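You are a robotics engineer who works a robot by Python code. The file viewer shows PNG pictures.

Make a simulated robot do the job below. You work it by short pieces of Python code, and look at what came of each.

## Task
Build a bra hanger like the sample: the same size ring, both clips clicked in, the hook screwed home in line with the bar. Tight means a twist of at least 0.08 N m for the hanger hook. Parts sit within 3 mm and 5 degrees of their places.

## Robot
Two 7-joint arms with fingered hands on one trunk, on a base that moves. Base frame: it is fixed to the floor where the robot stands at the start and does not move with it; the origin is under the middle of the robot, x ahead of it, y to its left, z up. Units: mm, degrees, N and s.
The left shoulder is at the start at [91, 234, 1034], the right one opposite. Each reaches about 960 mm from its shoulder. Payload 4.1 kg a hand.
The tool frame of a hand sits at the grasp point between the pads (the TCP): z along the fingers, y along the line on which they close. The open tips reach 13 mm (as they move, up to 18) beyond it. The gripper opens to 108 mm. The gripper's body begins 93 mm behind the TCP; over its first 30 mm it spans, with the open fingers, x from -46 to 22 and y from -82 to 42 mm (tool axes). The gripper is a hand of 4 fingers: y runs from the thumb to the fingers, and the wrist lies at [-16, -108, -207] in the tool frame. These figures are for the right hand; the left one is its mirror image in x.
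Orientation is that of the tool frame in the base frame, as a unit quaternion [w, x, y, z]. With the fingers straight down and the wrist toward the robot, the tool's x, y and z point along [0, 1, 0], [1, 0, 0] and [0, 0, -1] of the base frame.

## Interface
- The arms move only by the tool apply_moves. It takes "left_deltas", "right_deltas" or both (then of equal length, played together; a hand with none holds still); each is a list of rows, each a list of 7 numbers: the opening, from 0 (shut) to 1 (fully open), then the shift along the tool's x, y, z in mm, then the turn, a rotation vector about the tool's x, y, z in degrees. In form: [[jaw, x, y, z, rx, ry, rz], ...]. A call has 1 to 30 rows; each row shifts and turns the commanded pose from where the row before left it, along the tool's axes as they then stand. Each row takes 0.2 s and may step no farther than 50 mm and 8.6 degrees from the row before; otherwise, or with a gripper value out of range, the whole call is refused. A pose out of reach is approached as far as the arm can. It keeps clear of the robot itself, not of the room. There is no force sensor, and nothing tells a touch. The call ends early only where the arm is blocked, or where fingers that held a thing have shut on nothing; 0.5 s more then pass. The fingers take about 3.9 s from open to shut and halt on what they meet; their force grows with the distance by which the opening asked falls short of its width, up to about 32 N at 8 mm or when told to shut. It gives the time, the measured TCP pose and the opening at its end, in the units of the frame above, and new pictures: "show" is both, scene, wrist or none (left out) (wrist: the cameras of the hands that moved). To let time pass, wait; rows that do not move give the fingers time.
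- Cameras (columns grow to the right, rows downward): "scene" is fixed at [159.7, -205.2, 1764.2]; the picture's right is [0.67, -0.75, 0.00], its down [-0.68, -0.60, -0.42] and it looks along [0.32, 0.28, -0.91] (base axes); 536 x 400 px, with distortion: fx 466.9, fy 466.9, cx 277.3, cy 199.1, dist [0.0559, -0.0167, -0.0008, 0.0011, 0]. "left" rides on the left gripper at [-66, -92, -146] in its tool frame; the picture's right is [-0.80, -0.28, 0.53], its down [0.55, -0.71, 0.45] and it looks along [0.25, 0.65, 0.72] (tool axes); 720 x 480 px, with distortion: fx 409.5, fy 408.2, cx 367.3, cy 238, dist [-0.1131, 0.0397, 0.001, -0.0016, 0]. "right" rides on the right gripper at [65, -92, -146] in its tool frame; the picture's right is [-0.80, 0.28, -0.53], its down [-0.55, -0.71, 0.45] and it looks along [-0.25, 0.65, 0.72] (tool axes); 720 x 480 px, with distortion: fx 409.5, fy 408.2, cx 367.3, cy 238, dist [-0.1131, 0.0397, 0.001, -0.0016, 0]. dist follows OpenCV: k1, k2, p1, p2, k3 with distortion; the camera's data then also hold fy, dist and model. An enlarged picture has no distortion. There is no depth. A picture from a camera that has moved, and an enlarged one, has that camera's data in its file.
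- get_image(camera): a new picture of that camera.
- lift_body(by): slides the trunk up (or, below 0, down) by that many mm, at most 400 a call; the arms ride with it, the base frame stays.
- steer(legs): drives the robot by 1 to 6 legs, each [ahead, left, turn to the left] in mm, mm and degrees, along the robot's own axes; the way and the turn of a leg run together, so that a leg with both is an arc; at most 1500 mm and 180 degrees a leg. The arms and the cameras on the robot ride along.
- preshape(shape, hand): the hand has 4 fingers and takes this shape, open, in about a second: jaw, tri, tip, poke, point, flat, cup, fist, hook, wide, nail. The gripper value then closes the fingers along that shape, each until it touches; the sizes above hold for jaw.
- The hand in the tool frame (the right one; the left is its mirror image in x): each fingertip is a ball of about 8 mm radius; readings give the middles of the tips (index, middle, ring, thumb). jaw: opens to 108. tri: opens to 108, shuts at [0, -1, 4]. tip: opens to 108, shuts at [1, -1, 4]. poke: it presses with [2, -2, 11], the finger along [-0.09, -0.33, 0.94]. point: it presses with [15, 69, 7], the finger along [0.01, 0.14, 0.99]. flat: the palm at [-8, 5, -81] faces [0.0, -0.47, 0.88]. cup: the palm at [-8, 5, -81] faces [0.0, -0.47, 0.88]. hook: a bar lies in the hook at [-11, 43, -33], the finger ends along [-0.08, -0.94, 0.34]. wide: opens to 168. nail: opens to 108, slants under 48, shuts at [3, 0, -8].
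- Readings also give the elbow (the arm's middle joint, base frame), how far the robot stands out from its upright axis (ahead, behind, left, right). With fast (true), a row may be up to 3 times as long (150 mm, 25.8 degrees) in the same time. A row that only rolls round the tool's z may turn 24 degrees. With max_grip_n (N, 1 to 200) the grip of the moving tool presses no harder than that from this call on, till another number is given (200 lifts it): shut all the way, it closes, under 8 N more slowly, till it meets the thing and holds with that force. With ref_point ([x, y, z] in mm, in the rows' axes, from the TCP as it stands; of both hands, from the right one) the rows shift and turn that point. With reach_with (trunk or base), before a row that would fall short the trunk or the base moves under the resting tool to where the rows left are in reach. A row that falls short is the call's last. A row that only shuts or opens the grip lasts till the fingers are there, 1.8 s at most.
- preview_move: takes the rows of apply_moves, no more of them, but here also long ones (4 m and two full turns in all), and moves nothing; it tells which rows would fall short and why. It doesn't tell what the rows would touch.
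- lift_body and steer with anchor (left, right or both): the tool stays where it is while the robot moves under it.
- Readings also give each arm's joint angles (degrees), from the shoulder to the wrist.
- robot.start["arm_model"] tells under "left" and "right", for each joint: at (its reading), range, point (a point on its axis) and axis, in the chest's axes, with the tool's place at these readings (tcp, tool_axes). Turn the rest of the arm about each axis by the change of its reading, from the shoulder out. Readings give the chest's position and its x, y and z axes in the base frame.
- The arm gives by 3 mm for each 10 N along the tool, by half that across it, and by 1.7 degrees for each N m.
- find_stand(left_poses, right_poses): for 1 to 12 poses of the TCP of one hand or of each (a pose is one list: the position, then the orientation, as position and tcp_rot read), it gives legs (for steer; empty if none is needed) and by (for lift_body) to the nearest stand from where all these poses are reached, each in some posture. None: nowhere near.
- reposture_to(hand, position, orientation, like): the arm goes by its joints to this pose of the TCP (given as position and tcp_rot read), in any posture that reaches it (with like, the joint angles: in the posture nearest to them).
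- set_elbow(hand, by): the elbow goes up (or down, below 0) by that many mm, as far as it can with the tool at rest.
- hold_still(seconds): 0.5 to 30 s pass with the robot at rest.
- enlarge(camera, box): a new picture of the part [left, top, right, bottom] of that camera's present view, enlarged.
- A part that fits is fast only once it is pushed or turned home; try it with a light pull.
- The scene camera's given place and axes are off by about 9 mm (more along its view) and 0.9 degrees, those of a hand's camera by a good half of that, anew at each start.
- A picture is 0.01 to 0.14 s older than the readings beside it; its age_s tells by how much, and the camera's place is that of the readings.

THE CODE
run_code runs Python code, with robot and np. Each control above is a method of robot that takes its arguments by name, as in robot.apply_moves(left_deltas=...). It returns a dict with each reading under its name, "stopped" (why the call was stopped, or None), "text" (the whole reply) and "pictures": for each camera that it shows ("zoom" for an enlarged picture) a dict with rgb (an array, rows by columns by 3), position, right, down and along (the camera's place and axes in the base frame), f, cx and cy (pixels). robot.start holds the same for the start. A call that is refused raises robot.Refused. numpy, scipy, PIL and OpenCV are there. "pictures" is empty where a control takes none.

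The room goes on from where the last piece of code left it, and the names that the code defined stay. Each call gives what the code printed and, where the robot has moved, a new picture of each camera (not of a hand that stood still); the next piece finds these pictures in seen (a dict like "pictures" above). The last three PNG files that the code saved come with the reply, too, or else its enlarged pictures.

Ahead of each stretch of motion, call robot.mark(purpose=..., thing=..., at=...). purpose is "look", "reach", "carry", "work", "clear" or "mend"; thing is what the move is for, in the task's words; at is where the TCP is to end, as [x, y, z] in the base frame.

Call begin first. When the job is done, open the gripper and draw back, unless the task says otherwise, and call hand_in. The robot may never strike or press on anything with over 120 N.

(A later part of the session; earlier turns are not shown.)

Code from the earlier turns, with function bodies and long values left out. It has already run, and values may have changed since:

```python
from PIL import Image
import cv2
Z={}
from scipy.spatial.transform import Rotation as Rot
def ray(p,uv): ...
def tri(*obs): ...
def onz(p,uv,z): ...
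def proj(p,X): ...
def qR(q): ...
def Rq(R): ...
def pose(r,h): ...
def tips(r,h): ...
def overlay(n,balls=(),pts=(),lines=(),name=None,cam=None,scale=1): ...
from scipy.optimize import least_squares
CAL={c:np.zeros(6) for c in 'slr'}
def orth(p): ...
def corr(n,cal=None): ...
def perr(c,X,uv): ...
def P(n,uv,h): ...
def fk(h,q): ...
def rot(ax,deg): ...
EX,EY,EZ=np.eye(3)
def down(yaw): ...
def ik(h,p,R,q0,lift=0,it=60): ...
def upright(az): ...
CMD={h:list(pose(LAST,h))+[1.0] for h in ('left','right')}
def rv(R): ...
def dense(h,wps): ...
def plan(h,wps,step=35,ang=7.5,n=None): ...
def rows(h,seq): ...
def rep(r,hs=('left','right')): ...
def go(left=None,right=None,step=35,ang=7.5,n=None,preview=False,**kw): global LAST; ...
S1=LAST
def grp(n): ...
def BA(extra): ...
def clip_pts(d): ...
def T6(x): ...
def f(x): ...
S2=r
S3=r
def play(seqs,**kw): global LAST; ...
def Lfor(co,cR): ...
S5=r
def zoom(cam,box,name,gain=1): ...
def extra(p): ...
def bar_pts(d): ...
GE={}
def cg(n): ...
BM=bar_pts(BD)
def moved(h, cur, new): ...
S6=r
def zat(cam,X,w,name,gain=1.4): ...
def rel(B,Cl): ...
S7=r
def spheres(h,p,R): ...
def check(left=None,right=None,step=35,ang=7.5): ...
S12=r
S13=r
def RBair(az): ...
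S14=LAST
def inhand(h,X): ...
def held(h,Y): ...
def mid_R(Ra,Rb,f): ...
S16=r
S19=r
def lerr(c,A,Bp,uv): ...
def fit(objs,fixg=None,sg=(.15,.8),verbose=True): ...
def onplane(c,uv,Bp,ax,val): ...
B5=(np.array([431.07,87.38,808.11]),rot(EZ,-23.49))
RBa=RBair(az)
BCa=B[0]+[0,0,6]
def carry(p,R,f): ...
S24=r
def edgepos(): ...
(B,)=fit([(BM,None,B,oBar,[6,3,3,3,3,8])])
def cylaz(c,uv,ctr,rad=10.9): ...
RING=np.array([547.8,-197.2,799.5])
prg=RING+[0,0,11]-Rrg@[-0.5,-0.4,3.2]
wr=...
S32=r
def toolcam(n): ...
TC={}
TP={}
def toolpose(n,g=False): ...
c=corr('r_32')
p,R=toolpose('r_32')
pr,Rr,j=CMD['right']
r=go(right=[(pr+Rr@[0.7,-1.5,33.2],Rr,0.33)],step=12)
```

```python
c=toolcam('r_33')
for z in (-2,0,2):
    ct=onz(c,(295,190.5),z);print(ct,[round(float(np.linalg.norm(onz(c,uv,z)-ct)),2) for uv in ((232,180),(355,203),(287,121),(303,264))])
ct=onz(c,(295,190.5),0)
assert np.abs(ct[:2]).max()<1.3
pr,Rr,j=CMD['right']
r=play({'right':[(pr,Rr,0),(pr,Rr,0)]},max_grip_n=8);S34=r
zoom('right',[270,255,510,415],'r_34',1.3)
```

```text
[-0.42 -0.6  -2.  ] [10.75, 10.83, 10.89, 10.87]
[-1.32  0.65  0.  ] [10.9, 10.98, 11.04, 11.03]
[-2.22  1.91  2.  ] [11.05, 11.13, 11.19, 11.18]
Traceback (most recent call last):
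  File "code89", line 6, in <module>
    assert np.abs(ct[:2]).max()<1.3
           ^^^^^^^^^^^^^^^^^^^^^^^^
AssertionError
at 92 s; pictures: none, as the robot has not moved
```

```python
pr,Rr,j=CMD['right'];pn=pr+Rr@[-0.8,0.7,1.3]
r=play({'right':[(pn,Rr,0.28),(pn,Rr,0),(pn,Rr,0)]},max_grip_n=8);S34=r
zoom('right',[270,255,510,415],'r_34',1.3)
zoom('left',[350,170,620,350],'l_34',1.5);zat('scene',BCa+RBa@[12,0,0],90,'s_34',1.2)
```

```text
t 94.1 stopped None
right [ 547.9 -198.   813.7] err [ 0.31 -1.32  1.5 ] [-0.25 -0.03  0.16] w 19.4 tips [[0.5, 17.5, 4.1], [-8.9, -4.6, -57.9], [-27.7, -6.7, -66.2], [0.3, -16.4, 2.4]] q [9.5, 21.5, -40.9, 101.6, -12.3, -80.1, 69.7] el [160.6, -358.4, 991.2]
at 94 s; pictures: scene, right, r_34.png, l_34.png, s_34.png
```

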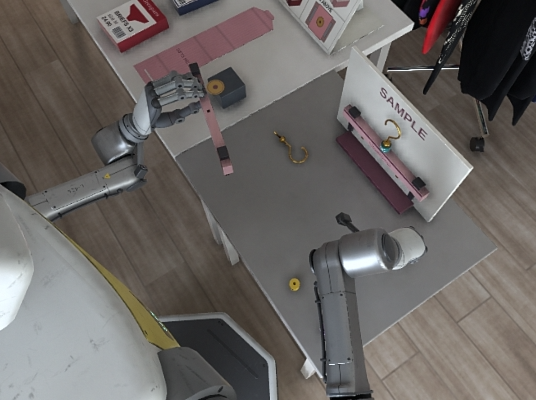

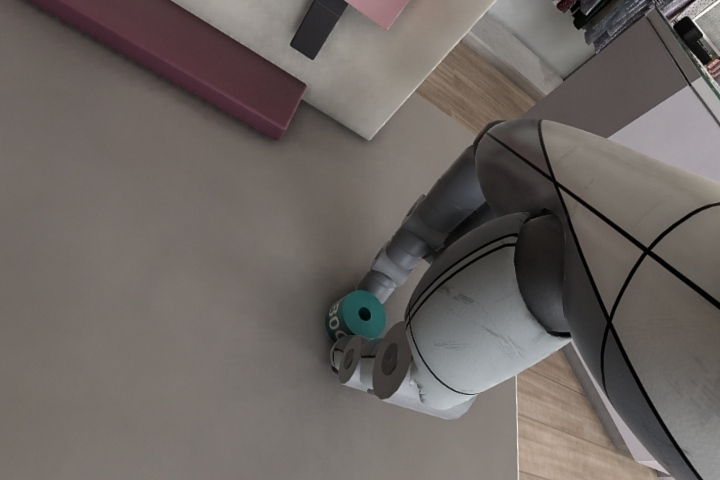

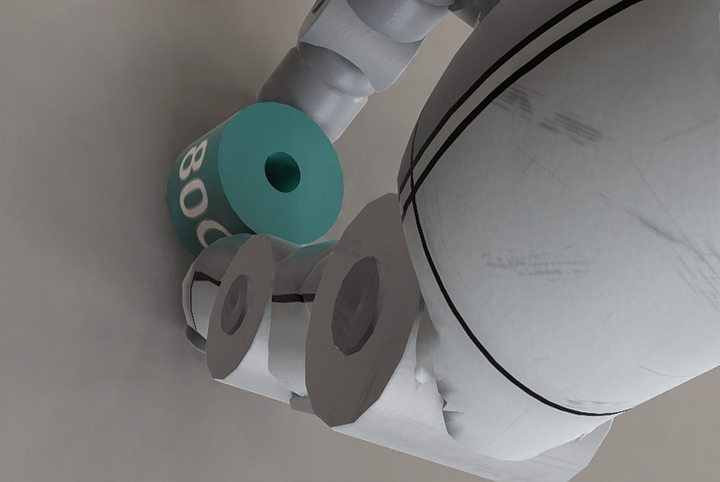

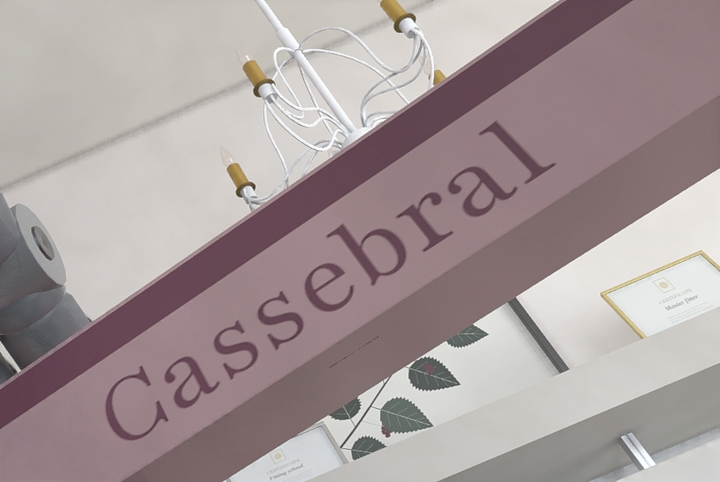

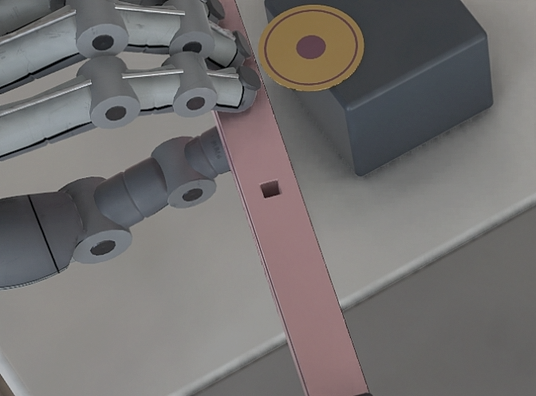

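```python
oBar=[('l_34',{'tl':(556,163),('stLt','stRt'):[(0,391),(572,0)],('stLb','stRb'):[(0,428),(630,0)],('Lbb','Rbb'):[(720,168),(228,482)]}),('s_34',dict(hc=(270.5,189))),('s_32b',dict(hc=(269,191.5),Rfb=(313,371),Rbb=(338,363),Rft=(310,351),Rbt=(335,343)))]
(B,)=fit([(BM,None,B,oBar,[1,1,1,1,1,2])])
print('bar vs level',RBa.T@(B[0]-BCa),rv(RBa.T@B[1]))
pr,Rr,j=CMD['right']
Rp=B[1]@RBa.T@down(11);pp=B[0]+B[1]@[12.9+14.5+9,0,0]
wr=[(pr+[-1,2,35],Rr,None),([490,90,1045],mid_R(Rr,Rp,.7),None),(pp+[3,-20,18],Rp,None),(pp,Rp,None)]
check(None,wr);go(right=wr,preview=True)
```

```text
resid l_34 ('stLt', 'stRt') [-0.24 -0.48]
  resid s_32b Rfb [-0.58 -0.27]
  resid s_32b Rft [-0.94 -0.35]
  groups {'l[327.7 299.1 913.5]': array([ 0.14, -0.04,  0.21, -0.63, -0.38, -0.22])}
bar vs level [ 3.43 -0.47 -1.18] [1.35 1.21 2.88]
hands, marginL,R, boardL,R, tableL,R
[[345 344 339 331 318 301 281 259 235 214 197 173 140 108  81  58  40  19]
 [ 48  48  48  49  49  49  49  49  49  49  49  49  49  49  49  49  49  49]
 [ 31  28  26  23  19  15  10   6   3   1   0   0   0   1   1   2   3   6]
 [307 307 307 307 307 307 307 307 307 307 307 307 307 307 307 307 307 307]
 [ 73  74  76  80  88 100 113 128 145 163 180 195 208 220 231 241 249 255]
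 [ 47  47  47  47  47  47  47  47  47  47  47  47  47  47  47  47  47  47]
 [ 43  62  81 101 124 129 129 131 135 143 151 160 170 182 195 209 224 234]]
18 every row is in reach
right fingertips at the last pose, as now bent (base frame): [[485.0, 243.0, 1036.0], [469.0, 232.0, 1099.0], [470.0, 214.0, 1108.0], [452.0, 236.0, 1039.0]]
at 94 s; pictures: scene
```

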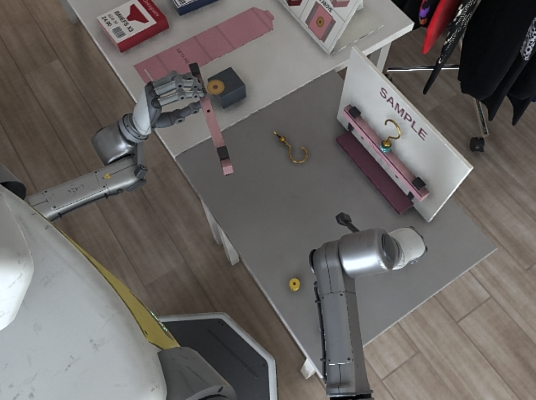

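```python
wr=[(pr+[-1,2,35],Rr,None),([500,70,1035],Rp,None),(pp+[5,-20,18],Rp,None),(pp,Rp,None)]
robot.mark(purpose='carry',thing='size ring 80C',at=[float(x) for x in pp-[0,0,9]])
r=go(right=wr,step=32);S35=r
print(r['left_fingertips'],edgepos())
zoom('right',[240,250,450,390],'r_35',1.4);zat('left',B[0]+B[1]@[17,-8,0],270,'l_35',1.6);zat('scene',pp,90,'s_35',1.2)
```

```text
t 98.8 stopped None
right [ 468.4  240.7 1038.8] err [-0.44  0.89 -2.8 ] [-0.34 -0.14  0.  ] w 16.9 tips [[1.3, 17.0, 4.0], [-10.0, -3.5, -62.8], [-27.9, -4.6, -70.5], [-0.2, -16.1, 3.1]] q [74.6, 0.5, -82.4, 102.3, 36.8, -98.0, 100.5] el [435.1, -127.4, 1233.7]
[[-5.1, 16.0, 4.5], [11.3, 16.2, 3.8], [29.0, 16.5, 0.4], [0.5, -20.2, 3.5]] 276
at 99 s; pictures: scene, right, r_35.png, l_35.png, s_35.png
```

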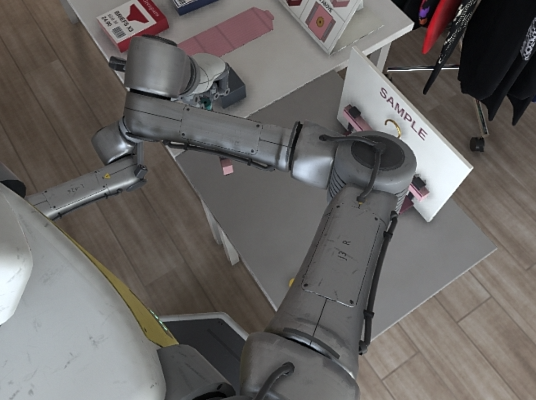

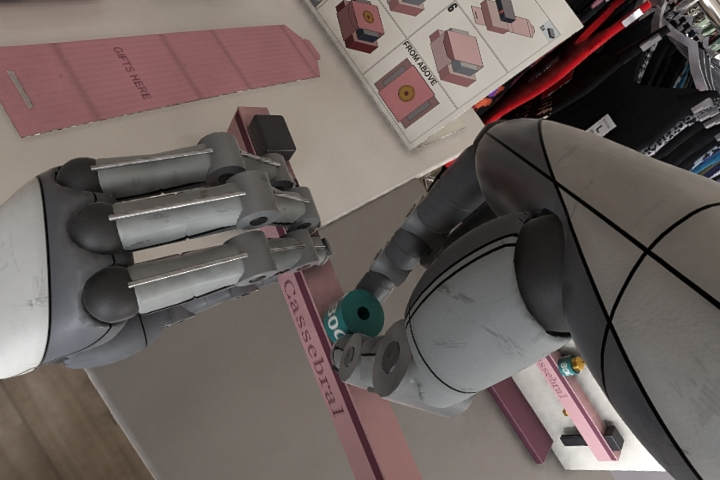

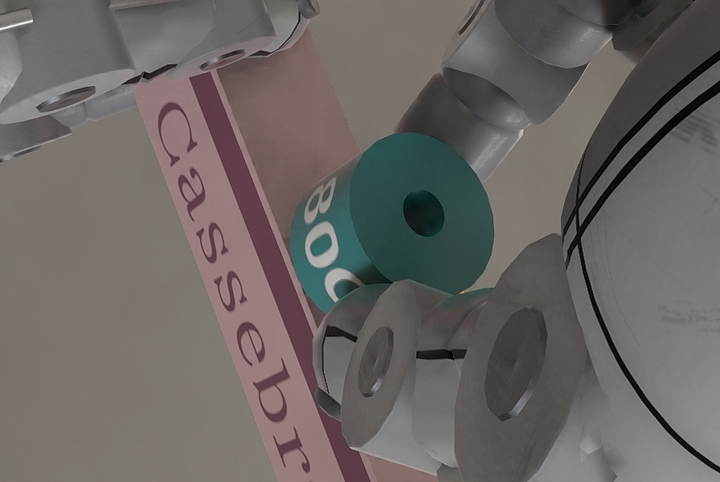

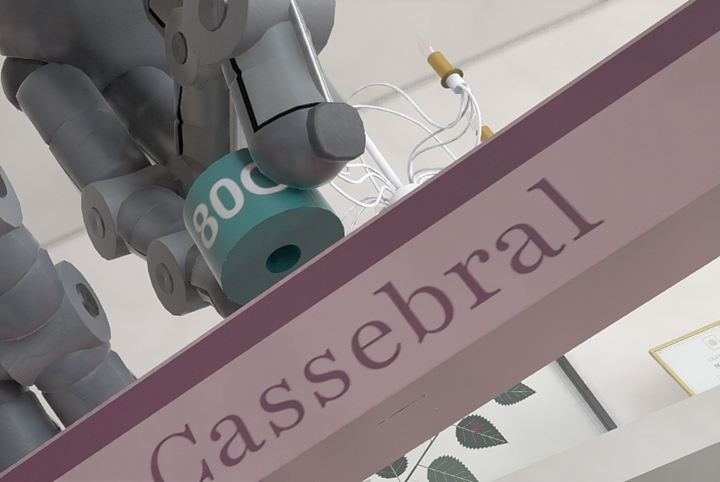

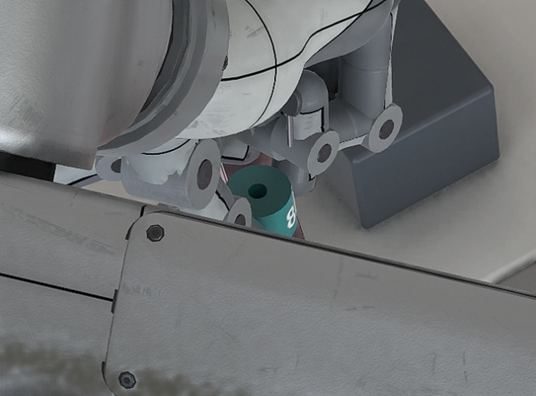

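```python
print('l_34',[onplane(cg('l_34'),uv,B,2,9.25) for uv in ((556,163),(334,233),(168,403))])
print('l_5m',[onplane(cg('l_5m'),uv,B5,2,9.25) for uv in ((349,181),(373,296),(526,369))],onplane(cg('l_5m'),(317.3,392.7),B5,2,0))
B12=(np.array([427.68,87.57,808.85]),rot(EZ,-26.74))
print('r_13b',[onplane(cg('r_13b'),uv,B12,2,9.25) for uv in ((24,181),(158,180),(263,89))],onplane(cg('r_13b'),(250.3,248),B12,2,0),onplane(cg('r_13b'),(250.3,248),B12,0,12.9))
print('s_34',[onplane(cg('s_34'),uv,B,0,12.9) for uv in ((260,183),(278,180),(281,194),(263,198),(216,112),(254,65),(303,380),(365,380))])
BM['tb']=onplane(cg('l_34'),(334,233),B,2,9.25);BM['tC']=onplane(cg('l_34'),(168,403),B,2,9.25)
def cerr(c,p,R,z,rad,uv):
    a=np.linspace(0,2*np.pi,361);X=p+np.stack([rad*np.cos(a),rad*np.sin(a),z+0*a],1)@R.T
    q=proj(c,X);d=np.diff(q,axis=0);w=np.array(uv)-q[:-1];t=np.clip((w*d).sum(1)/(d*d).sum(1),0,1);i=np.argmin(np.linalg.norm(w-t[:,None]*d,axis=1))
    return (d[i,0]*w[i,1]-d[i,1]*w[i,0])/np.linalg.norm(d[i])*((X[i]-c['position'])@c['along'])/c['f']
def fit(objs,fixg=None,sg=(.15,.8),verbose=True):
    gs=sorted({grp(n) for o in objs for n,d in o[3]}-{None,fixg})
    x0=np.concatenate([np.r_[np.zeros(6),o[1] if o[1] is not None else []] for o in objs]+[np.zeros(6*len(gs))])
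    def un(x):
        out=[];i=0
        for o in objs:
            k=len(o[1]) if o[1] is not None else 0
            p0,Rr=o[2][:2];out.append((p0+Rr@x[i:i+3],Rr@Rot.from_rotvec(np.radians(x[i+3:i+6])).as_matrix(),x[i+6:i+6+k],x[i:i+6]));i+=6+k
        return out,{g:x[i+6*j:i+6*j+6] for j,g in enumerate(gs)}
    def f(x,show=False):
        out,ge=un(x);res=[]
        for o,(p,R,d,dx) in zip(objs,out):
            m=o[0](d) if callable(o[0]) else o[0]
            for n,ob in o[3]:
                c=corr(n,{n[0]:CAL[n[0]]+ge.get(grp(n),0)})
                for k,uv in ob.items():
                    if isinstance(k,tuple) and k[0]=='circ': e=np.array([cerr(c,p,R,k[1],k[2],w) for w in uv])
                    elif isinstance(k,tuple): e=np.array([lerr(c,p+R@m[k[0]],p+R@m[k[1]],w) for w in uv])
                    else: e=perr(c,p+R@m[k],uv)
                    res+=list(e/(.3 if n[0]=='s' else .2))
                    if show and np.abs(e).max()>.45: print('  resid',n,k,e)
            res+=list(dx/np.array(o[4]))
        for g in gs: res+=list(ge[g]/np.repeat(sg,3))
        return np.array(res)
    s=least_squares(f,x0,loss='soft_l1',f_scale=2);f(s.x,verbose);out,ge=un(s.x);GE.update(ge)
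    if verbose: print('  groups',ge)
    return [o[:3] for o in out]
RM={'top':np.array([0,0,15.9]),'bot':np.zeros(3),'z0':np.array([11*np.cos(-.134),11*np.sin(-.134),7.3])}
B2Z=np.array([[0,0,1],[0,-1,0],[1,0,0.]]).T   # x = bar front, z = bar up
oBar=[('l_35',{'tl':(605,220),'tb':(373,293),('stLt','stRt'):[(0,479),(704,0)],('stLb','stRb'):[(720,28),(53,482)],('Lbb','Rbb'):[(720,253),(363,482)]}),
('r_35',{'tb':(281,358),'tC':(163,166),('stLt','stRt'):[(211,75),(369,482)],('stLb','stRb'):[(189,77),(343,482)],('Lbt','Rbt'):[(310,32),(360,152)],('Lfb','Rfb'):[(133,90),(278,482)]})]
oR=[('r_35',{'top':(423.5,213),'z0':(321,245),('circ',15.9,11):[(410,132),(494,230),(350,195),(385,275)],('circ',0,11):[(290,240),(297,275),(315,303)]}),
('l_35',{'bot':(283,259),'z0':(225,199),('circ',15.9,11):[(183,210),(195,180),(222,157)],('circ',0,11):[(221,280),(310,206),(344,228)]}),('s_35',{'top':(257.5,191)})]
(B,Rg)=fit([(BM,None,B,oBar,[1,1,1,.5,.5,1]),(RM,None,(B[0]+B[1]@[21,0,0],B[1]@B2Z),oR,[9,9,9,20,20,20])])
def relr(B,Rg):
    print('bar vs level',RBa.T@(B[0]-BCa),rv(RBa.T@B[1]));print('in bar (up,left,front)',B[1].T@(Rg[0]-B[0])-[12.9,0,0],rv(B[1].T@Rg[1]@B2Z.T))
relr(B,Rg)
```

```text
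l_34 [array([ -8.71, -36.29,   9.25]), array([ 1.36, -7.77,  9.25]), array([-6.85, 25.43,  9.25])]
l_5m [array([ -8.74, -36.44,   9.25]), array([ 1.22, -6.52,  9.25]), array([-9.87, 18.91,  9.25])] [12.96 -0.04  0.  ]
r_13b [array([ -8.54, -36.01,   9.25]), array([  1.78, -14.61,   9.25]), array([-9.37, 31.71,  9.25])] [12.9   0.16  0.  ] [12.9   0.16  0.  ]
s_34 [array([12.9 ,  4.09,  2.85]), array([12.9 ,  3.41, -3.15]), array([12.9 , -2.56, -2.58]), array([12.9 , -2.28,  3.52]), array([12.9 , 38.  ,  9.18]), array([12.9 , 53.79, -8.23]), array([ 12.9 , -76.92,  10.18]), array([ 12.9 , -83.21,  -8.6 ])]
  resid l_35 tl [-0.54  0.48]
  resid l_35 tb [ 0.45 -0.01]
  resid l_35 ('stLt', 'stRt') [-0.15 -0.96]
  resid r_35 tC [ 2.18 -0.12]
  resid r_35 ('Lfb', 'Rfb') [0.57 0.36]
  groups {'l[327.7 299.2 913.5]': array([ 0.05, -0.09,  0.04, -1.38,  0.04,  0.46]), 'r[ 369.3  291.9 1188.6]': array([-0.08, -0.01, -0.08,  0.44, -0.05, -0.57])}
bar vs level [ 3.44  1.42 -0.81] [1.15 0.53 3.11]
in bar (up,left,front) [7.79 1.1  2.46] [-0.21  1.37 -0.25]
at 99 s; pictures: none, as the robot has not moved
```

```python
SC=10
vv_,uu_=np.meshgrid(np.arange(50,-50,-1/SC),np.arange(16,-16,-1/SC))
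def rect(n,Bp,w=9.25,cam=None):
    c=cam or cg(n);X=Bp[0]+np.stack([uu_,vv_,w+0*uu_],-1).reshape(-1,3)@Bp[1].T
    q=proj(c,X).reshape(uu_.shape+(2,)).astype(np.float32)
    return cv2.remap(Z[n]['rgb'],q[...,0],q[...,1],cv2.INTER_CUBIC)
ims=[rect('s_barM',B5),rect('l_5m',B5),rect('r_13b',B12),rect('l_35',B),rect('r_35',B)]
out=np.vstack([(255*(i/255.)**.7).astype(np.uint8) for i in ims]);out[:,500]=[0,255,0]
Image.fromarray(out).resize((750,1200)).save('rect.png')
```

```text
at 99 s; pictures: rect.png
```

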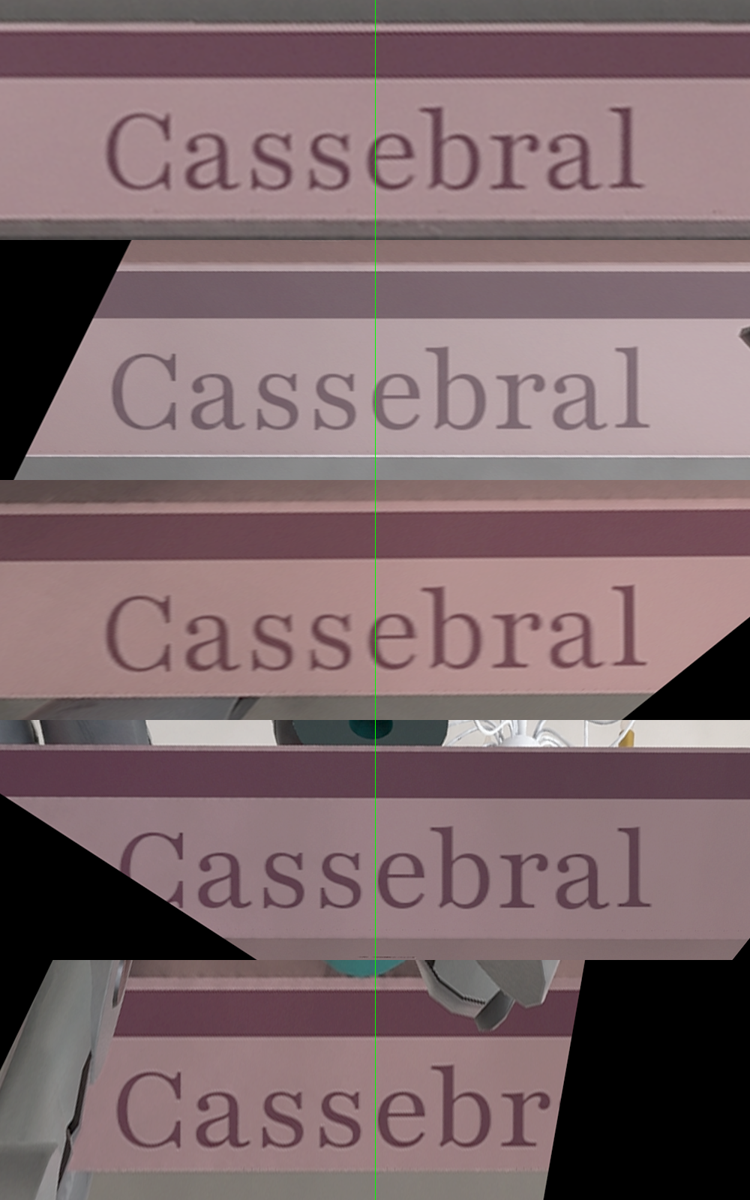

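```python
TPL=cv2.cvtColor(ims[0],cv2.COLOR_RGB2GRAY).astype(np.float32)
prof=TPL[140:260].min(0);th=(np.median(TPL[115:135],0)+prof.min())/2;xs=np.where(prof<th+8)[0];print('text spans',50-xs[0]/SC,50-xs[-1]/SC)
PV=[29,17,6,-6,-17,-29]
for v_ in PV: BM['x%d'%v_]=np.array([-4,v_,9.25]);BM['y%d'%v_]=np.array([-4,-v_,-9.25])
def letters(n,Bp,back=False,thr=.8):
    B2=(Bp[0],Bp[1]@rot(EX,180)) if back else Bp
    g=cv2.GaussianBlur(cv2.cvtColor(rect(n,B2),cv2.COLOR_RGB2GRAY).astype(np.float32),(0,0),1.5);out={}
    for v_ in PV:
        cx=int((50-v_)*SC);cy=200;t=TPL[cy-62:cy+63,cx-65:cx+66]
        s=g[cy-62-45:cy+63+45,cx-65-45:cx+66+45];m=cv2.matchTemplate(s,t,cv2.TM_CCOEFF_NORMED);_,mx,_,loc=cv2.minMaxLoc(m)
        if mx>thr: out[('y%d' if back else 'x%d')%v_]=tuple(proj(cg(n),B2[0]+B2[1]@[-4-(loc[1]-45)/SC,v_-(loc[0]-45)/SC,9.25])[0])
    return out
oBar=[('l_35',{**letters('l_35',B),('Lft','Rft'):[(0,473),(694,0)],('Lbb','Rbb'):[(720,253),(363,482)]}),
('r_35',{**letters('r_35',B),('stLt','stRt'):[(211,75),(369,482)],('stLb','stRb'):[(189,77),(343,482)],('Lbt','Rbt'):[(310,32),(360,152)],('Lfb','Rfb'):[(133,90),(278,482)]})]
print([list(o[1]) for o in oBar])
(B,Rg)=fit([(BM,None,B,oBar,[2,2,2,1,1,1]),(RM,None,Rg,oR,[9,9,9,20,20,20])]);relr(B,Rg)
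```

```text
text spans 35.8 -35.7
[['x17', 'x6', 'x-6', 'x-17', 'x-29', ('Lft', 'Rft'), ('Lbb', 'Rbb')], ['x29', 'x17', 'x6', 'x-6', ('stLt', 'stRt'), ('stLb', 'stRb'), ('Lbt', 'Rbt'), ('Lfb', 'Rfb')]]
  resid l_35 ('Lft', 'Rft') [-0.18 -0.85]
  groups {'l[327.7 299.2 913.5]': array([ 0.05, -0.09,  0.03, -1.69,  0.25, -0.62]), 'r[ 369.3  291.9 1188.6]': array([-0.05,  0.  , -0.06,  0.43, -0.19, -0.51])}
bar vs level [ 3.52  0.27 -1.09] [ 1.12 -0.02  2.99]
in bar (up,left,front) [7.85 2.51 2.42] [-0.31  1.86 -0.14]
at 99 s; pictures: none, as the robot has not moved
```

```python
pn,Rn=moved('right',Rg,(B[0]+B[1]@[12.9+1.2,0,0],B[1]@B2Z));YR=inhand('right',Rg)
r=go(right=[(pn,Rn,None)],n=3);S36=r
print(r['left_fingertips'],edgepos())
zoom('right',[240,250,450,390],'r_36',1.4);zat('left',B[0]+B[1]@[14,-4,0],270,'l_36',1.6);zat('scene',pp,90,'s_36',1.2)
```

```text
t 99.8 stopped None
right [ 467.5  237.8 1033.5] err [-1.61  1.38 -1.7 ] [-0.1  -0.16  0.05] w 17.9 tips [[-0.1, 17.4, 4.1], [-8.7, -2.9, -60.2], [-27.5, -5.9, -66.2], [-0.2, -16.1, 3.1]] q [74.5, 0.5, -83.7, 102.4, 35.5, -98.1, 100.4] el [438.2, -130.0, 1232.1]
[[-5.1, 16.0, 4.5], [11.3, 16.2, 3.8], [29.0, 16.5, 0.4], [0.5, -20.2, 3.5]] 276
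at 100 s; pictures: scene, right, r_36.png, l_36.png, s_36.png
```

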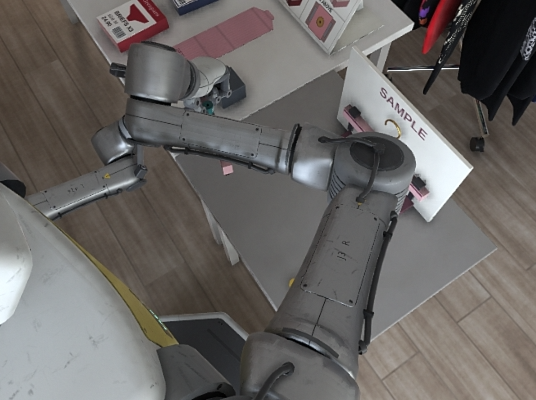

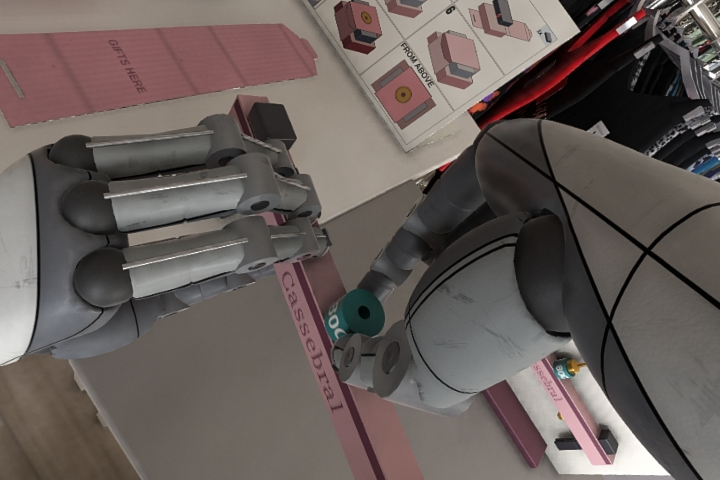

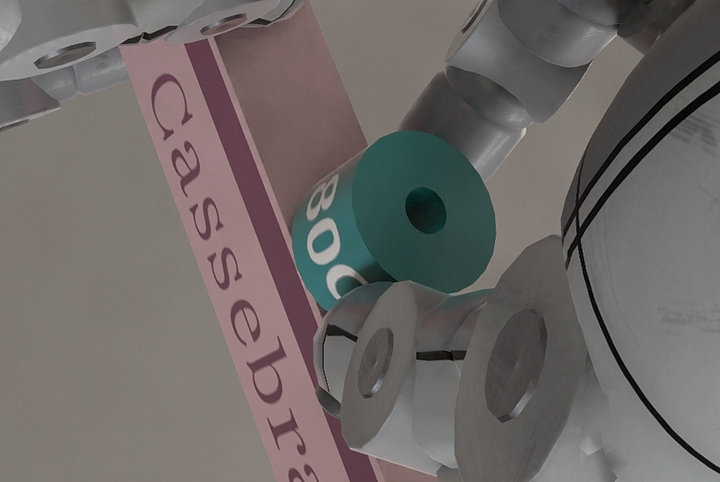

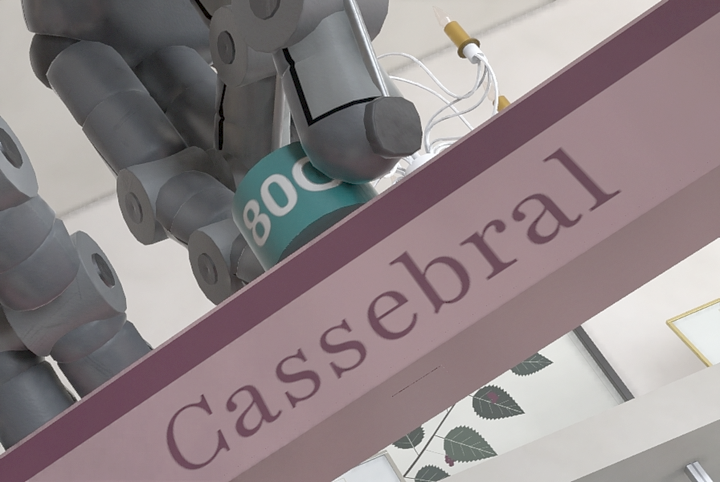

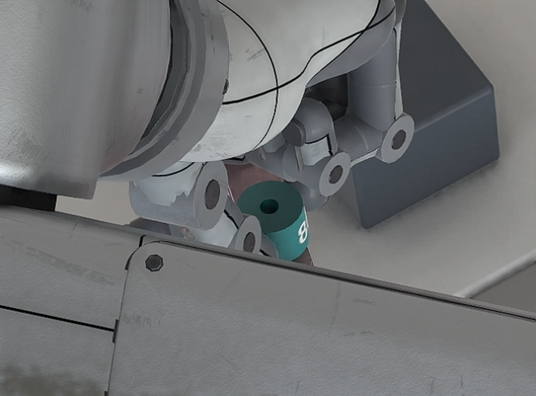

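```python
def edges(n,Bp,keys,rng=10,vr=(-130,130),m=None,npts=3,minG=4):
    m=m or BM;c=cg(n);im=cv2.GaussianBlur(Z[n]['rgb'].astype(np.float32),(0,0),1.0);H,W=im.shape[:2];out={}
    for k in keys:
        A,Bq=m[k[0]],m[k[1]];pts=[]
        for v_ in np.arange(vr[0],vr[1],1.5):
            X=A+(Bq-A)*(v_-A[1])/(Bq[1]-A[1]);q=proj(c,Bp[0]+np.array([X,X+[0,1,0]])@Bp[1].T)
            if not(rng<q[0,0]<W-rng and rng<q[0,1]<H-rng): continue
            d=q[1]-q[0];d/=np.linalg.norm(d);nn=np.array([-d[1],d[0]]);s=np.arange(-rng,rng+.01,.25)
            L=(q[0]+s[:,None]*nn).astype(np.float32);pr_=cv2.remap(im,L[None,:,0],L[None,:,1],cv2.INTER_LINEAR)[0]
            g=np.linalg.norm(pr_[4:]-pr_[:-4],axis=1);i=np.argmax(g)
            if g[i]>minG: pts.append((v_,s[i+2],*q[0],*nn))
        if len(pts)<6: continue
        P_=np.array(pts);best=None
        for i in range(len(P_)):
            for j in range(i+3,len(P_),2):
                a=(P_[j,1]-P_[i,1])/(P_[j,0]-P_[i,0]);inl=np.abs(P_[:,1]-P_[i,1]-a*(P_[:,0]-P_[i,0]))<.7
                if best is None or inl.sum()>best.sum(): best=inl
        if best.sum()<6: continue
        Q=P_[best];co=np.polyfit(Q[:,0],Q[:,1],1)
        out[k]=[tuple(Q[i,2:4]+np.polyval(co,Q[i,0])*Q[i,4:6]) for i in np.linspace(0,len(Q)-1,npts).astype(int)]
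    return out
E_ft,E_bt,E_fb,E_bb,E_sb,E_Bsb=('Lft','Rft'),('Lbt','Rbt'),('Lfb','Rfb'),('Lbb','Rbb'),('stLb','stRb'),('BstLb','BstRb')
oR=[('r_36',{'top':(426,210),'z0':(324,243),('circ',15.9,11):[(412,130),(496,228),(352,192),(388,273)],('circ',0,11):[(293,238),(300,273),(318,301)]}),
('l_36',{'z0':(276,193),('circ',15.9,11):[(233,207),(246,175),(273,152)],('circ',0,11):[(283,253),(320,217),(355,204)]}),('s_36',{'top':(269,206)})]
oBar=[('l_36',letters('l_36',B)),('r_36',letters('r_36',B))]
(B,Rg)=fit([(BM,None,B,oBar,[1,1,1,.3,.3,.3]),(RM,None,held('right',YR),oR,[9,9,9,5,5,5])],verbose=False)
oBar=[('l_36',{**letters('l_36',B),**edges('l_36',B,[E_ft,E_sb,E_bb])}),('r_36',{**letters('r_36',B),**edges('r_36',B,[E_bt,E_sb,E_fb],vr=(-60,34))})]
print([list(o[1]) for o in oBar])
(B,Rg)=fit([(BM,None,B,oBar,[2,2,2,1,1,1]),(RM,None,Rg,oR,[9,9,9,5,5,5])]);relr(B,Rg)
```

```text
[['x29', 'x17', 'x6', 'x-6', 'x-17', 'x-29', ('Lft', 'Rft'), ('stLb', 'stRb'), ('Lbb', 'Rbb')], ['x29', 'x17', 'x6', 'x-6', 'x-17', ('Lbt', 'Rbt'), ('stLb', 'stRb'), ('Lfb', 'Rfb')]]
  resid l_36 z0 [0.92 0.57]
  groups {'l[327.7 299.6 913.3]': array([ 0.05, -0.14, -0.  , -1.42,  0.03, -0.82]), 'r[ 366.1  288.4 1178.8]': array([ 0.05, -0.02,  0.  ,  0.14, -1.18, -1.11])}
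bar vs level [ 3.51  0.34 -1.09] [1.24 0.21 3.02]
in bar (up,left,front) [ 1.74 -0.05 -0.55] [-0.02 -0.35  0.57]
at 100 s; pictures: none, as the robot has not moved
```

```python
pr,Rr,j=CMD['right'];pn=pr+B[1]@[-2.1,0.05,0.5]
r=play({'right':[((pr+pn)/2,Rr,0),(pn,Rr,0),(pn,Rr,0),(pn,Rr,0),(pn,Rr,0.31)]});S37=r
print(r['left_fingertips'],edgepos())
zoom('right',[240,250,450,390],'r_37',1.4);zat('left',B[0]+B[1]@[14,-4,0],270,'l_37',1.6);zat('scene',pp,90,'s_37',1.2)
```

```text
t 102.3 stopped None
right [ 467.5  235.9 1031.8] err [-1.14 -0.72 -1.3 ] [-0.1  -0.16  0.05] w 33.0 tips [[-0.3, 24.9, 5.5], [-9.2, -3.1, -52.3], [-26.5, -6.6, -60.4], [-2.1, -25.3, 2.8]] q [74.3, 0.5, -83.9, 102.4, 35.4, -98.1, 100.5] el [434.4, -128.0, 1228.9]
[[-5.1, 16.0, 4.5], [11.3, 16.2, 3.8], [29.0, 16.5, 0.4], [0.5, -20.2, 3.5]] 277
at 102 s; pictures: scene, right, r_37.png, l_37.png, s_37.png
```

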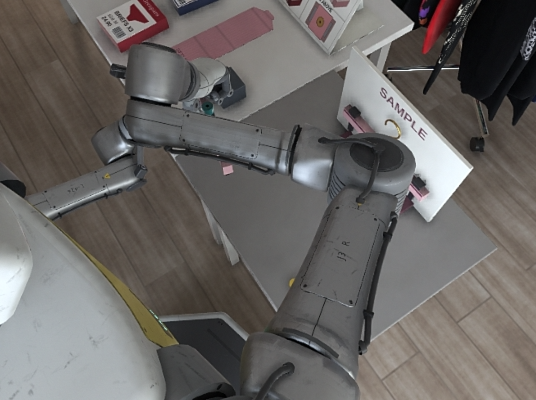

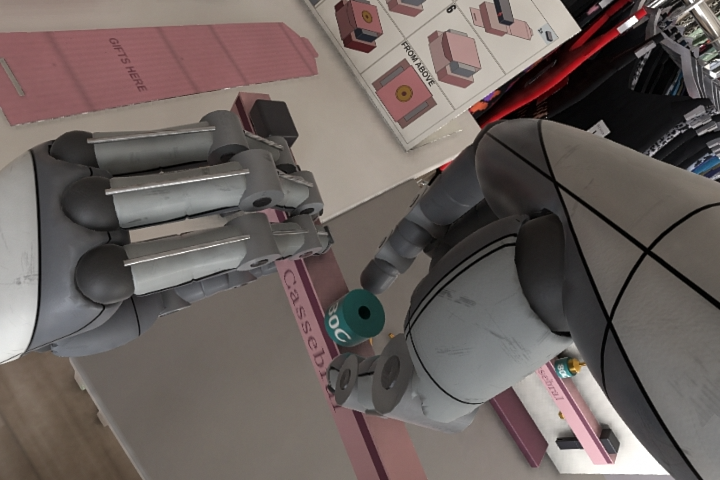

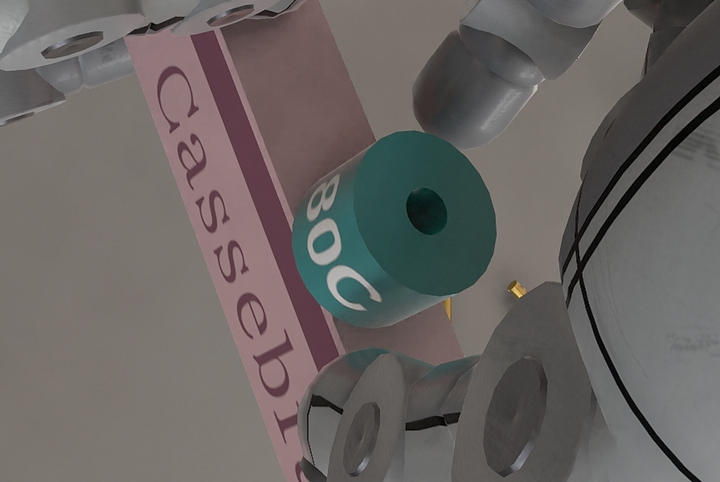

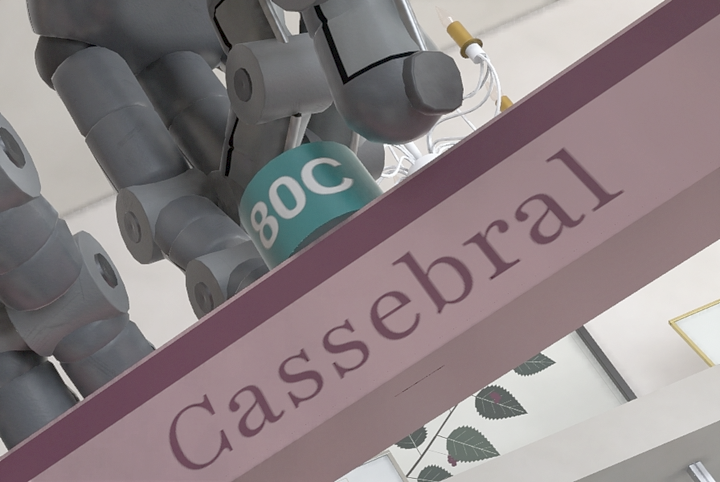

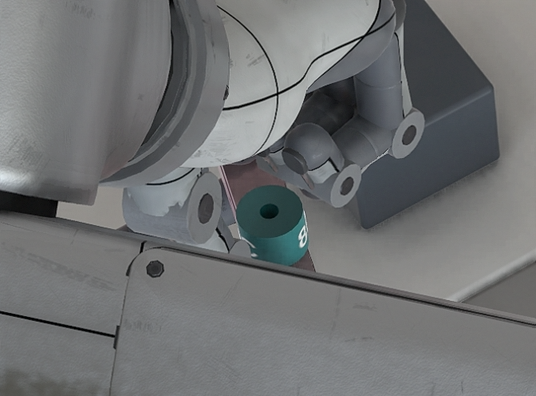

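```python
oR=[('r_37',{'top':(427,211),('circ',15.9,11):[(412,131),(497,228),(354,192),(388,273),(440,295)],('circ',0,11):[(292,238),(300,275),(318,303),(368,328)]}),
('l_37',{('circ',15.9,11):[(239,210),(252,178),(279,155),(325,141)],('circ',0,11):[(292,253),(324,223),(357,210)]}),('s_37',{'top':(269,211.5)})]
oBar=[('l_37',letters('l_37',B)),('r_37',letters('r_37',B))]
(B,)=fit([(BM,None,B,oBar,[1,1,1,.3,.3,.3])],verbose=False)
oBar=[('l_37',{**letters('l_37',B),**edges('l_37',B,[E_ft,E_sb,E_bb])}),('r_37',{**letters('r_37',B),**edges('r_37',B,[E_bt,E_sb,E_fb],vr=(-60,34))})]
(B,Rg)=fit([(BM,None,B,oBar,[2,2,2,1,1,1]),(RM,None,(B[0]+B[1]@[12.9,0,0],B[1]@B2Z),oR,[3,3,3,.5,.5,1])]);relr(B,Rg)
c=corr('l_hook')
def H(uv,z): return onz(c,uv,z)
tip=H((100,388),809.3);elb=H((348,308),805);ax=(elb-tip)/np.linalg.norm(elb-tip);sd_=np.cross(EZ,ax);sd_/=np.linalg.norm(sd_)
print(tip,elb,ax,np.degrees(np.arctan2(ax[1],ax[0])))
for nm,uv,z in [('stemA',(150,361),808.3),('stemB',(157,382),808.3),('colA0',(192,314),807.3),('colB0',(226,393),807.3),('colA1',(219,305),806.7),('colB1',(257,385),806.7),('cone',(256,337),806.3),('elb',(348,308),805),('k1',(462,368),803),('k2',(523,378),802),('k3',(567,367),801.5),('k4',(597,340),801),('k5',(607,297),801),('k6',(597,248),801),('k7',(570,203),801.3),('k8',(527,170),801.7),('k9',(476,154),802.5),('k10',(428,156),803.3),('end',(392,173),804),('wA',(300,309),805.5),('wB',(306,331),805.5)]:
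    X=H(uv,z)-tip;print(nm,round(X@ax,1),round(X@sd_,1),end=' | ')
```

```text
groups {'l[327.7 299.5 913.3]': array([ 0.03, -0.09,  0.02, -1.44,  0.21, -0.83]), 'r[ 366.6  289.1 1177. ]': array([-0.05, -0.02, -0.04,  0.02, -0.12, -1.24])}
bar vs level [ 3.23  0.3  -1.21] [1.23 0.25 2.98]
in bar (up,left,front) [ 0.11 -0.34  0.05] [-0.03 -0.08  0.06]
[618.7  200.24 809.3 ] [613.98 146.32 805.  ] [-0.09 -0.99 -0.08] -95.00657692009496
stemA 12.2 1.9 | stemB 11.8 -2.1 | colA0 24.5 7.6 | colB0 24.1 -7.6 | colA1 30.5 7.6 | colB1 30.6 -7.9 | cone 34.7 0.1 | elb 54.3 0.0 | k1 68.8 -15.3 | k2 78.1 -19.7 | k3 86.4 -20.1 | k4 93.9 -17.4 | k5 99.6 -11.3 | k6 102.9 -3.2 | k7 102.9 5.4 | k8 99.1 13.1 | k9 92.0 18.7 | k10 83.4 21.1 | end 75.2 20.3 | wA 45.4 2.4 | wB 44.5 -1.5 |
at 102 s; pictures: none, as the robot has not moved
```

```python
# hook frame: origin at the stem's tip, z toward the loop, x toward the loop's open side
HK=(np.array([619.0,200.1,809.1]),np.stack([sd_,np.cross(ax,sd_),ax],1))
HM={'tip':(0,0,0),'c0':(0,0,24.3),'c1':(0,0,30.5),'cone':(0,0,34.7),'elb':(0,0,54.3),'k1':(-15.3,0,68.8),'k2':(-19.7,0,78.1),'k3':(-20.1,0,86.4),'k4':(-17.4,0,93.9),'k5':(-11.3,0,99.6),'k6':(-3.2,0,102.9),'k7':(5.4,0,102.9),'k8':(13.1,0,99.1),'k9':(18.7,0,92),'k10':(21.1,0,83.4),'end':(20.3,0,75.2)}
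HM={k:np.array(x,float) for k,x in HM.items()}
def barclear(wr,step=35,ang=7.5):
    pts=B[0]+np.array([[0,v_,0] for v_ in range(-130,131,10)]+[[u_,-108,0] for u_ in (-45,-30,18)]+[[20,0,0]])@B[1].T;out=[]
    for p,R,j in plan('right',wr,step,ang):
        c,rd=spheres('right',p,R);out.append(int((np.linalg.norm(c[:,None]-pts[None],axis=2)-rd[:,None]-13).min()))
    print('bar',out)
Rh=down(-5)@rot(EY,40);ph=HK[0]+HK[1]@[0,0,27.3]+[0,0,2.6]-Rh@[0.3,0,3.2];print(ph)
pr,Rr,j=CMD['right']
wr=[(pr+[0,0,25],Rr,None),(pr+[35,-18,40],mid_R(Rr,Rh,.1),None),([595,165,1010],mid_R(Rr,Rh,.6),0.28),(ph+[0,0,30],Rh,0.28)]
check(None,wr);barclear(wr);go(right=wr,preview=True)
```

```text
[616.43 170.71 811.8 ]
hands, marginL,R, boardL,R, tableL,R
[[ 28  42  62  76 100 121 127 130 120 115 115 119]
 [ 48  48  48  49  49  49  49  49  49  49  49  49]
 [ 18  21  26  32  38  41  42  41  39  36  34  31]
 [307 307 307 307 307 307 307 307 307 307 307 307]
 [257 245 215 180 139 110 101  95  91  89  89  89]
 [ 47  47  47  47  47  47  47  47  47  47  47  47]
 [263 275 280 272 252 222 191 157 123  90  61  32]]
bar [12, 21, 33, 51, 78, 97, 101, 95, 78, 67, 59, 59]
12 every row is in reach
right fingertips at the last pose, as now bent (base frame): [[641.0, 171.0, 838.0], [609.0, 129.0, 877.0], [604.0, 111.0, 871.0], [591.0, 172.0, 838.0]]
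at 102 s; pictures: scene
```

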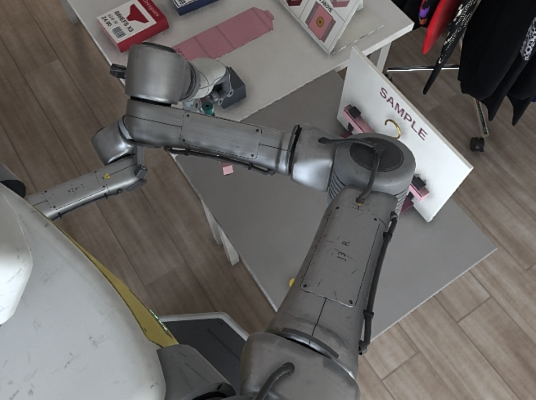

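```python
robot.mark(purpose='reach',thing='hook',at=[float(x) for x in ph])
r=go(right=wr,step=26);S38=r
print(r['left_fingertips'],edgepos())
zoom('right',[260,260,500,420],'r_38',1.2);zat('scene',ph+[0,-10,10],90,'s_38',1.2);zat('left',B[0]+B[1]@[14,-4,0],270,'l_38',1.6)
```

```text
t 106.0 stopped None
right [617.1 171.1 840.4] err [ 0.67  0.39 -1.4 ] [-0.18  0.02 -0.  ] w 29.9 tips [[0.3, 22.4, 3.7], [-7.7, -4.1, -50.9], [-26.5, -6.8, -60.3], [-1.6, -23.0, 2.5]] q [41.2, 11.7, -78.1, 73.2, -6.9, -38.6, 123.2] el [335.2, -254.6, 1066.8]
[[-5.1, 16.0, 4.5], [11.3, 16.2, 3.8], [29.0, 16.5, 0.4], [0.5, -20.2, 3.5]] 277
at 106 s; pictures: scene, right, left, r_38.png, s_38.png, l_38.png
```

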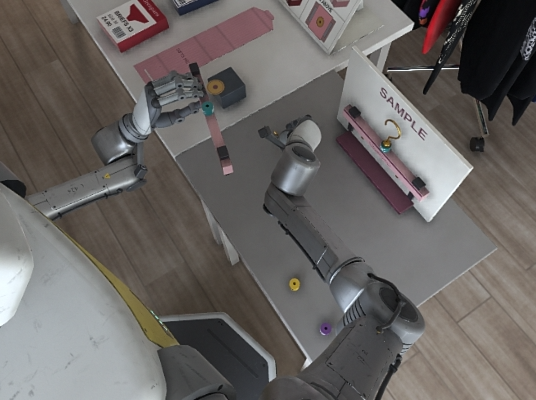

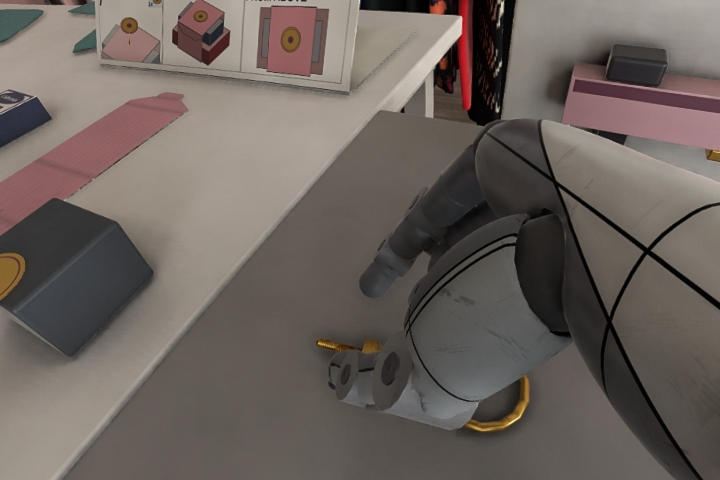

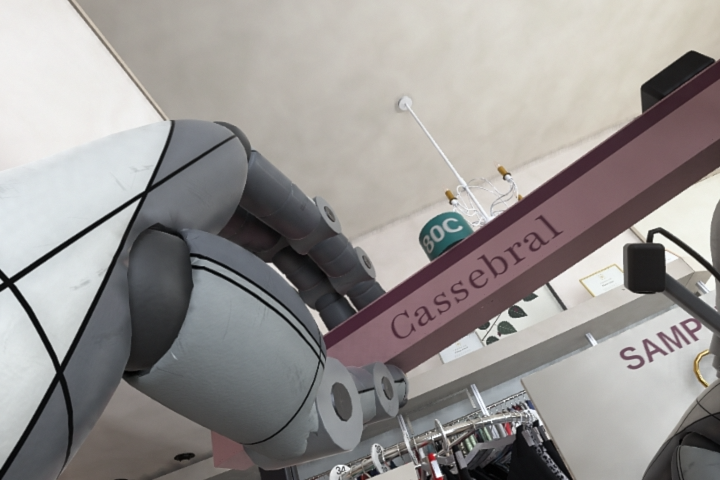

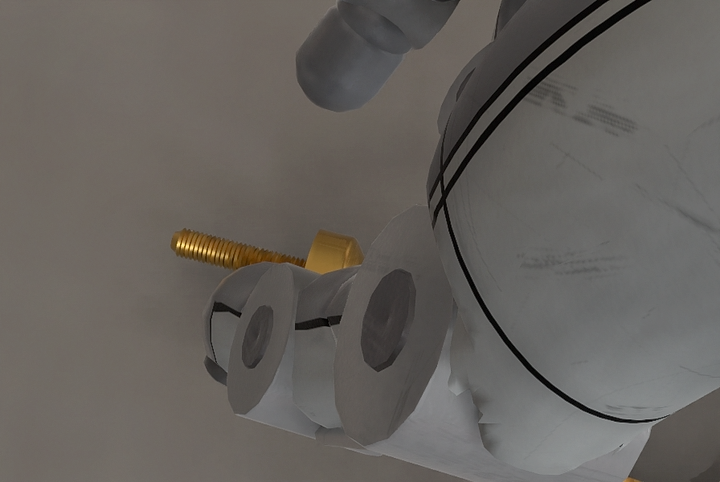

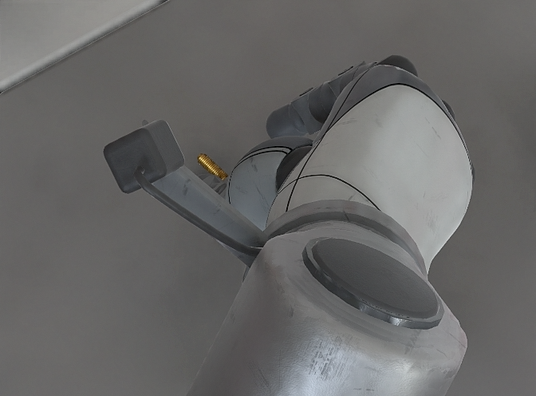

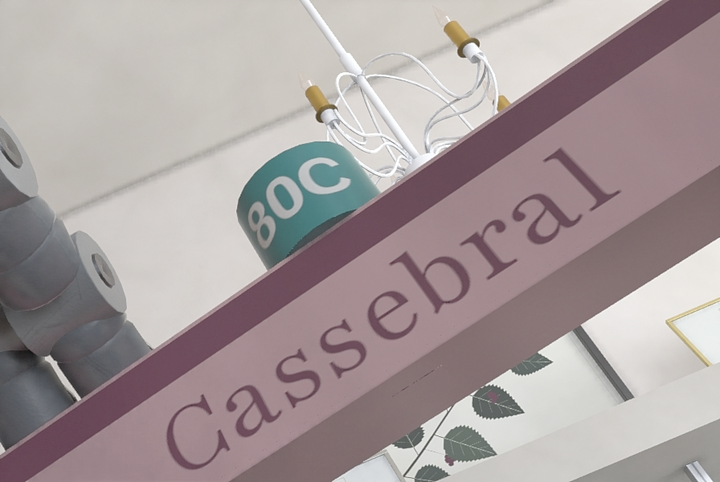

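```python
Z['r_38w']=seen['right']
oH=[('r_38',{'tip':(172,241),('circ',24.3,7.65):[(320,230),(306,262)],('circ',30.5,7.65):[(353,237)],('tip','c0'):[(240,256.5)]}),('r_38w',{('k2','k3'):[(483,427)],('k5','k6'):[(523,402)]}),('s_38',{'tip':(200,157)})]
(Hk,)=fit([(HM,None,HK,oH,[3,1,3,.5,2,2])])
p,R=toolpose('r_38',True);print(Hk[0]-HK[0],rv(HK[1].T@Hk[1]),p-CMD['right'][0])
col=Hk[0]+Hk[1]@[0,0,27.3];dmove=col+[0,0,2.6]-(p+R@[0.3,-0.3,3.2]);print(col,dmove)
```

```text
groups {'r[520.9 136.4 996.6]': array([-0.08,  0.05, -0.02,  0.31,  0.83,  0.67])}
[-0.98 -0.57  1.54] [0.08 0.14 1.33] [-0.46 -0.15 -1.44]
[615.71 172.41 808.44] [ -0.16  -0.44 -27.04]
at 106 s; pictures: none, as the robot has not moved
```

```python
pr,Rr,j=CMD['right']
r=go(right=[(pr+[-0.2,-0.4,-28],Rr,0.26)],step=10);S39=r
zoom('right',[290,255,470,375],'r_39',1.3);zat('scene',ph+[0,0,0],90,'s_39',1.2)
```

```text
t 107.3 stopped None
right [615.3 170.1 813.3] err [-0.93 -0.21 -0.5 ] [-0.18  0.02 -0.  ] w 28.5 tips [[0.3, 22.4, 3.7], [-7.7, -4.1, -50.9], [-26.5, -6.8, -60.3], [-0.9, -22.5, 2.4]] q [39.0, 9.6, -77.1, 67.5, -10.0, -34.5, 123.6] el [322.9, -243.9, 1050.6]
at 107 s; pictures: scene, right, left, r_39.png, s_39.png
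```

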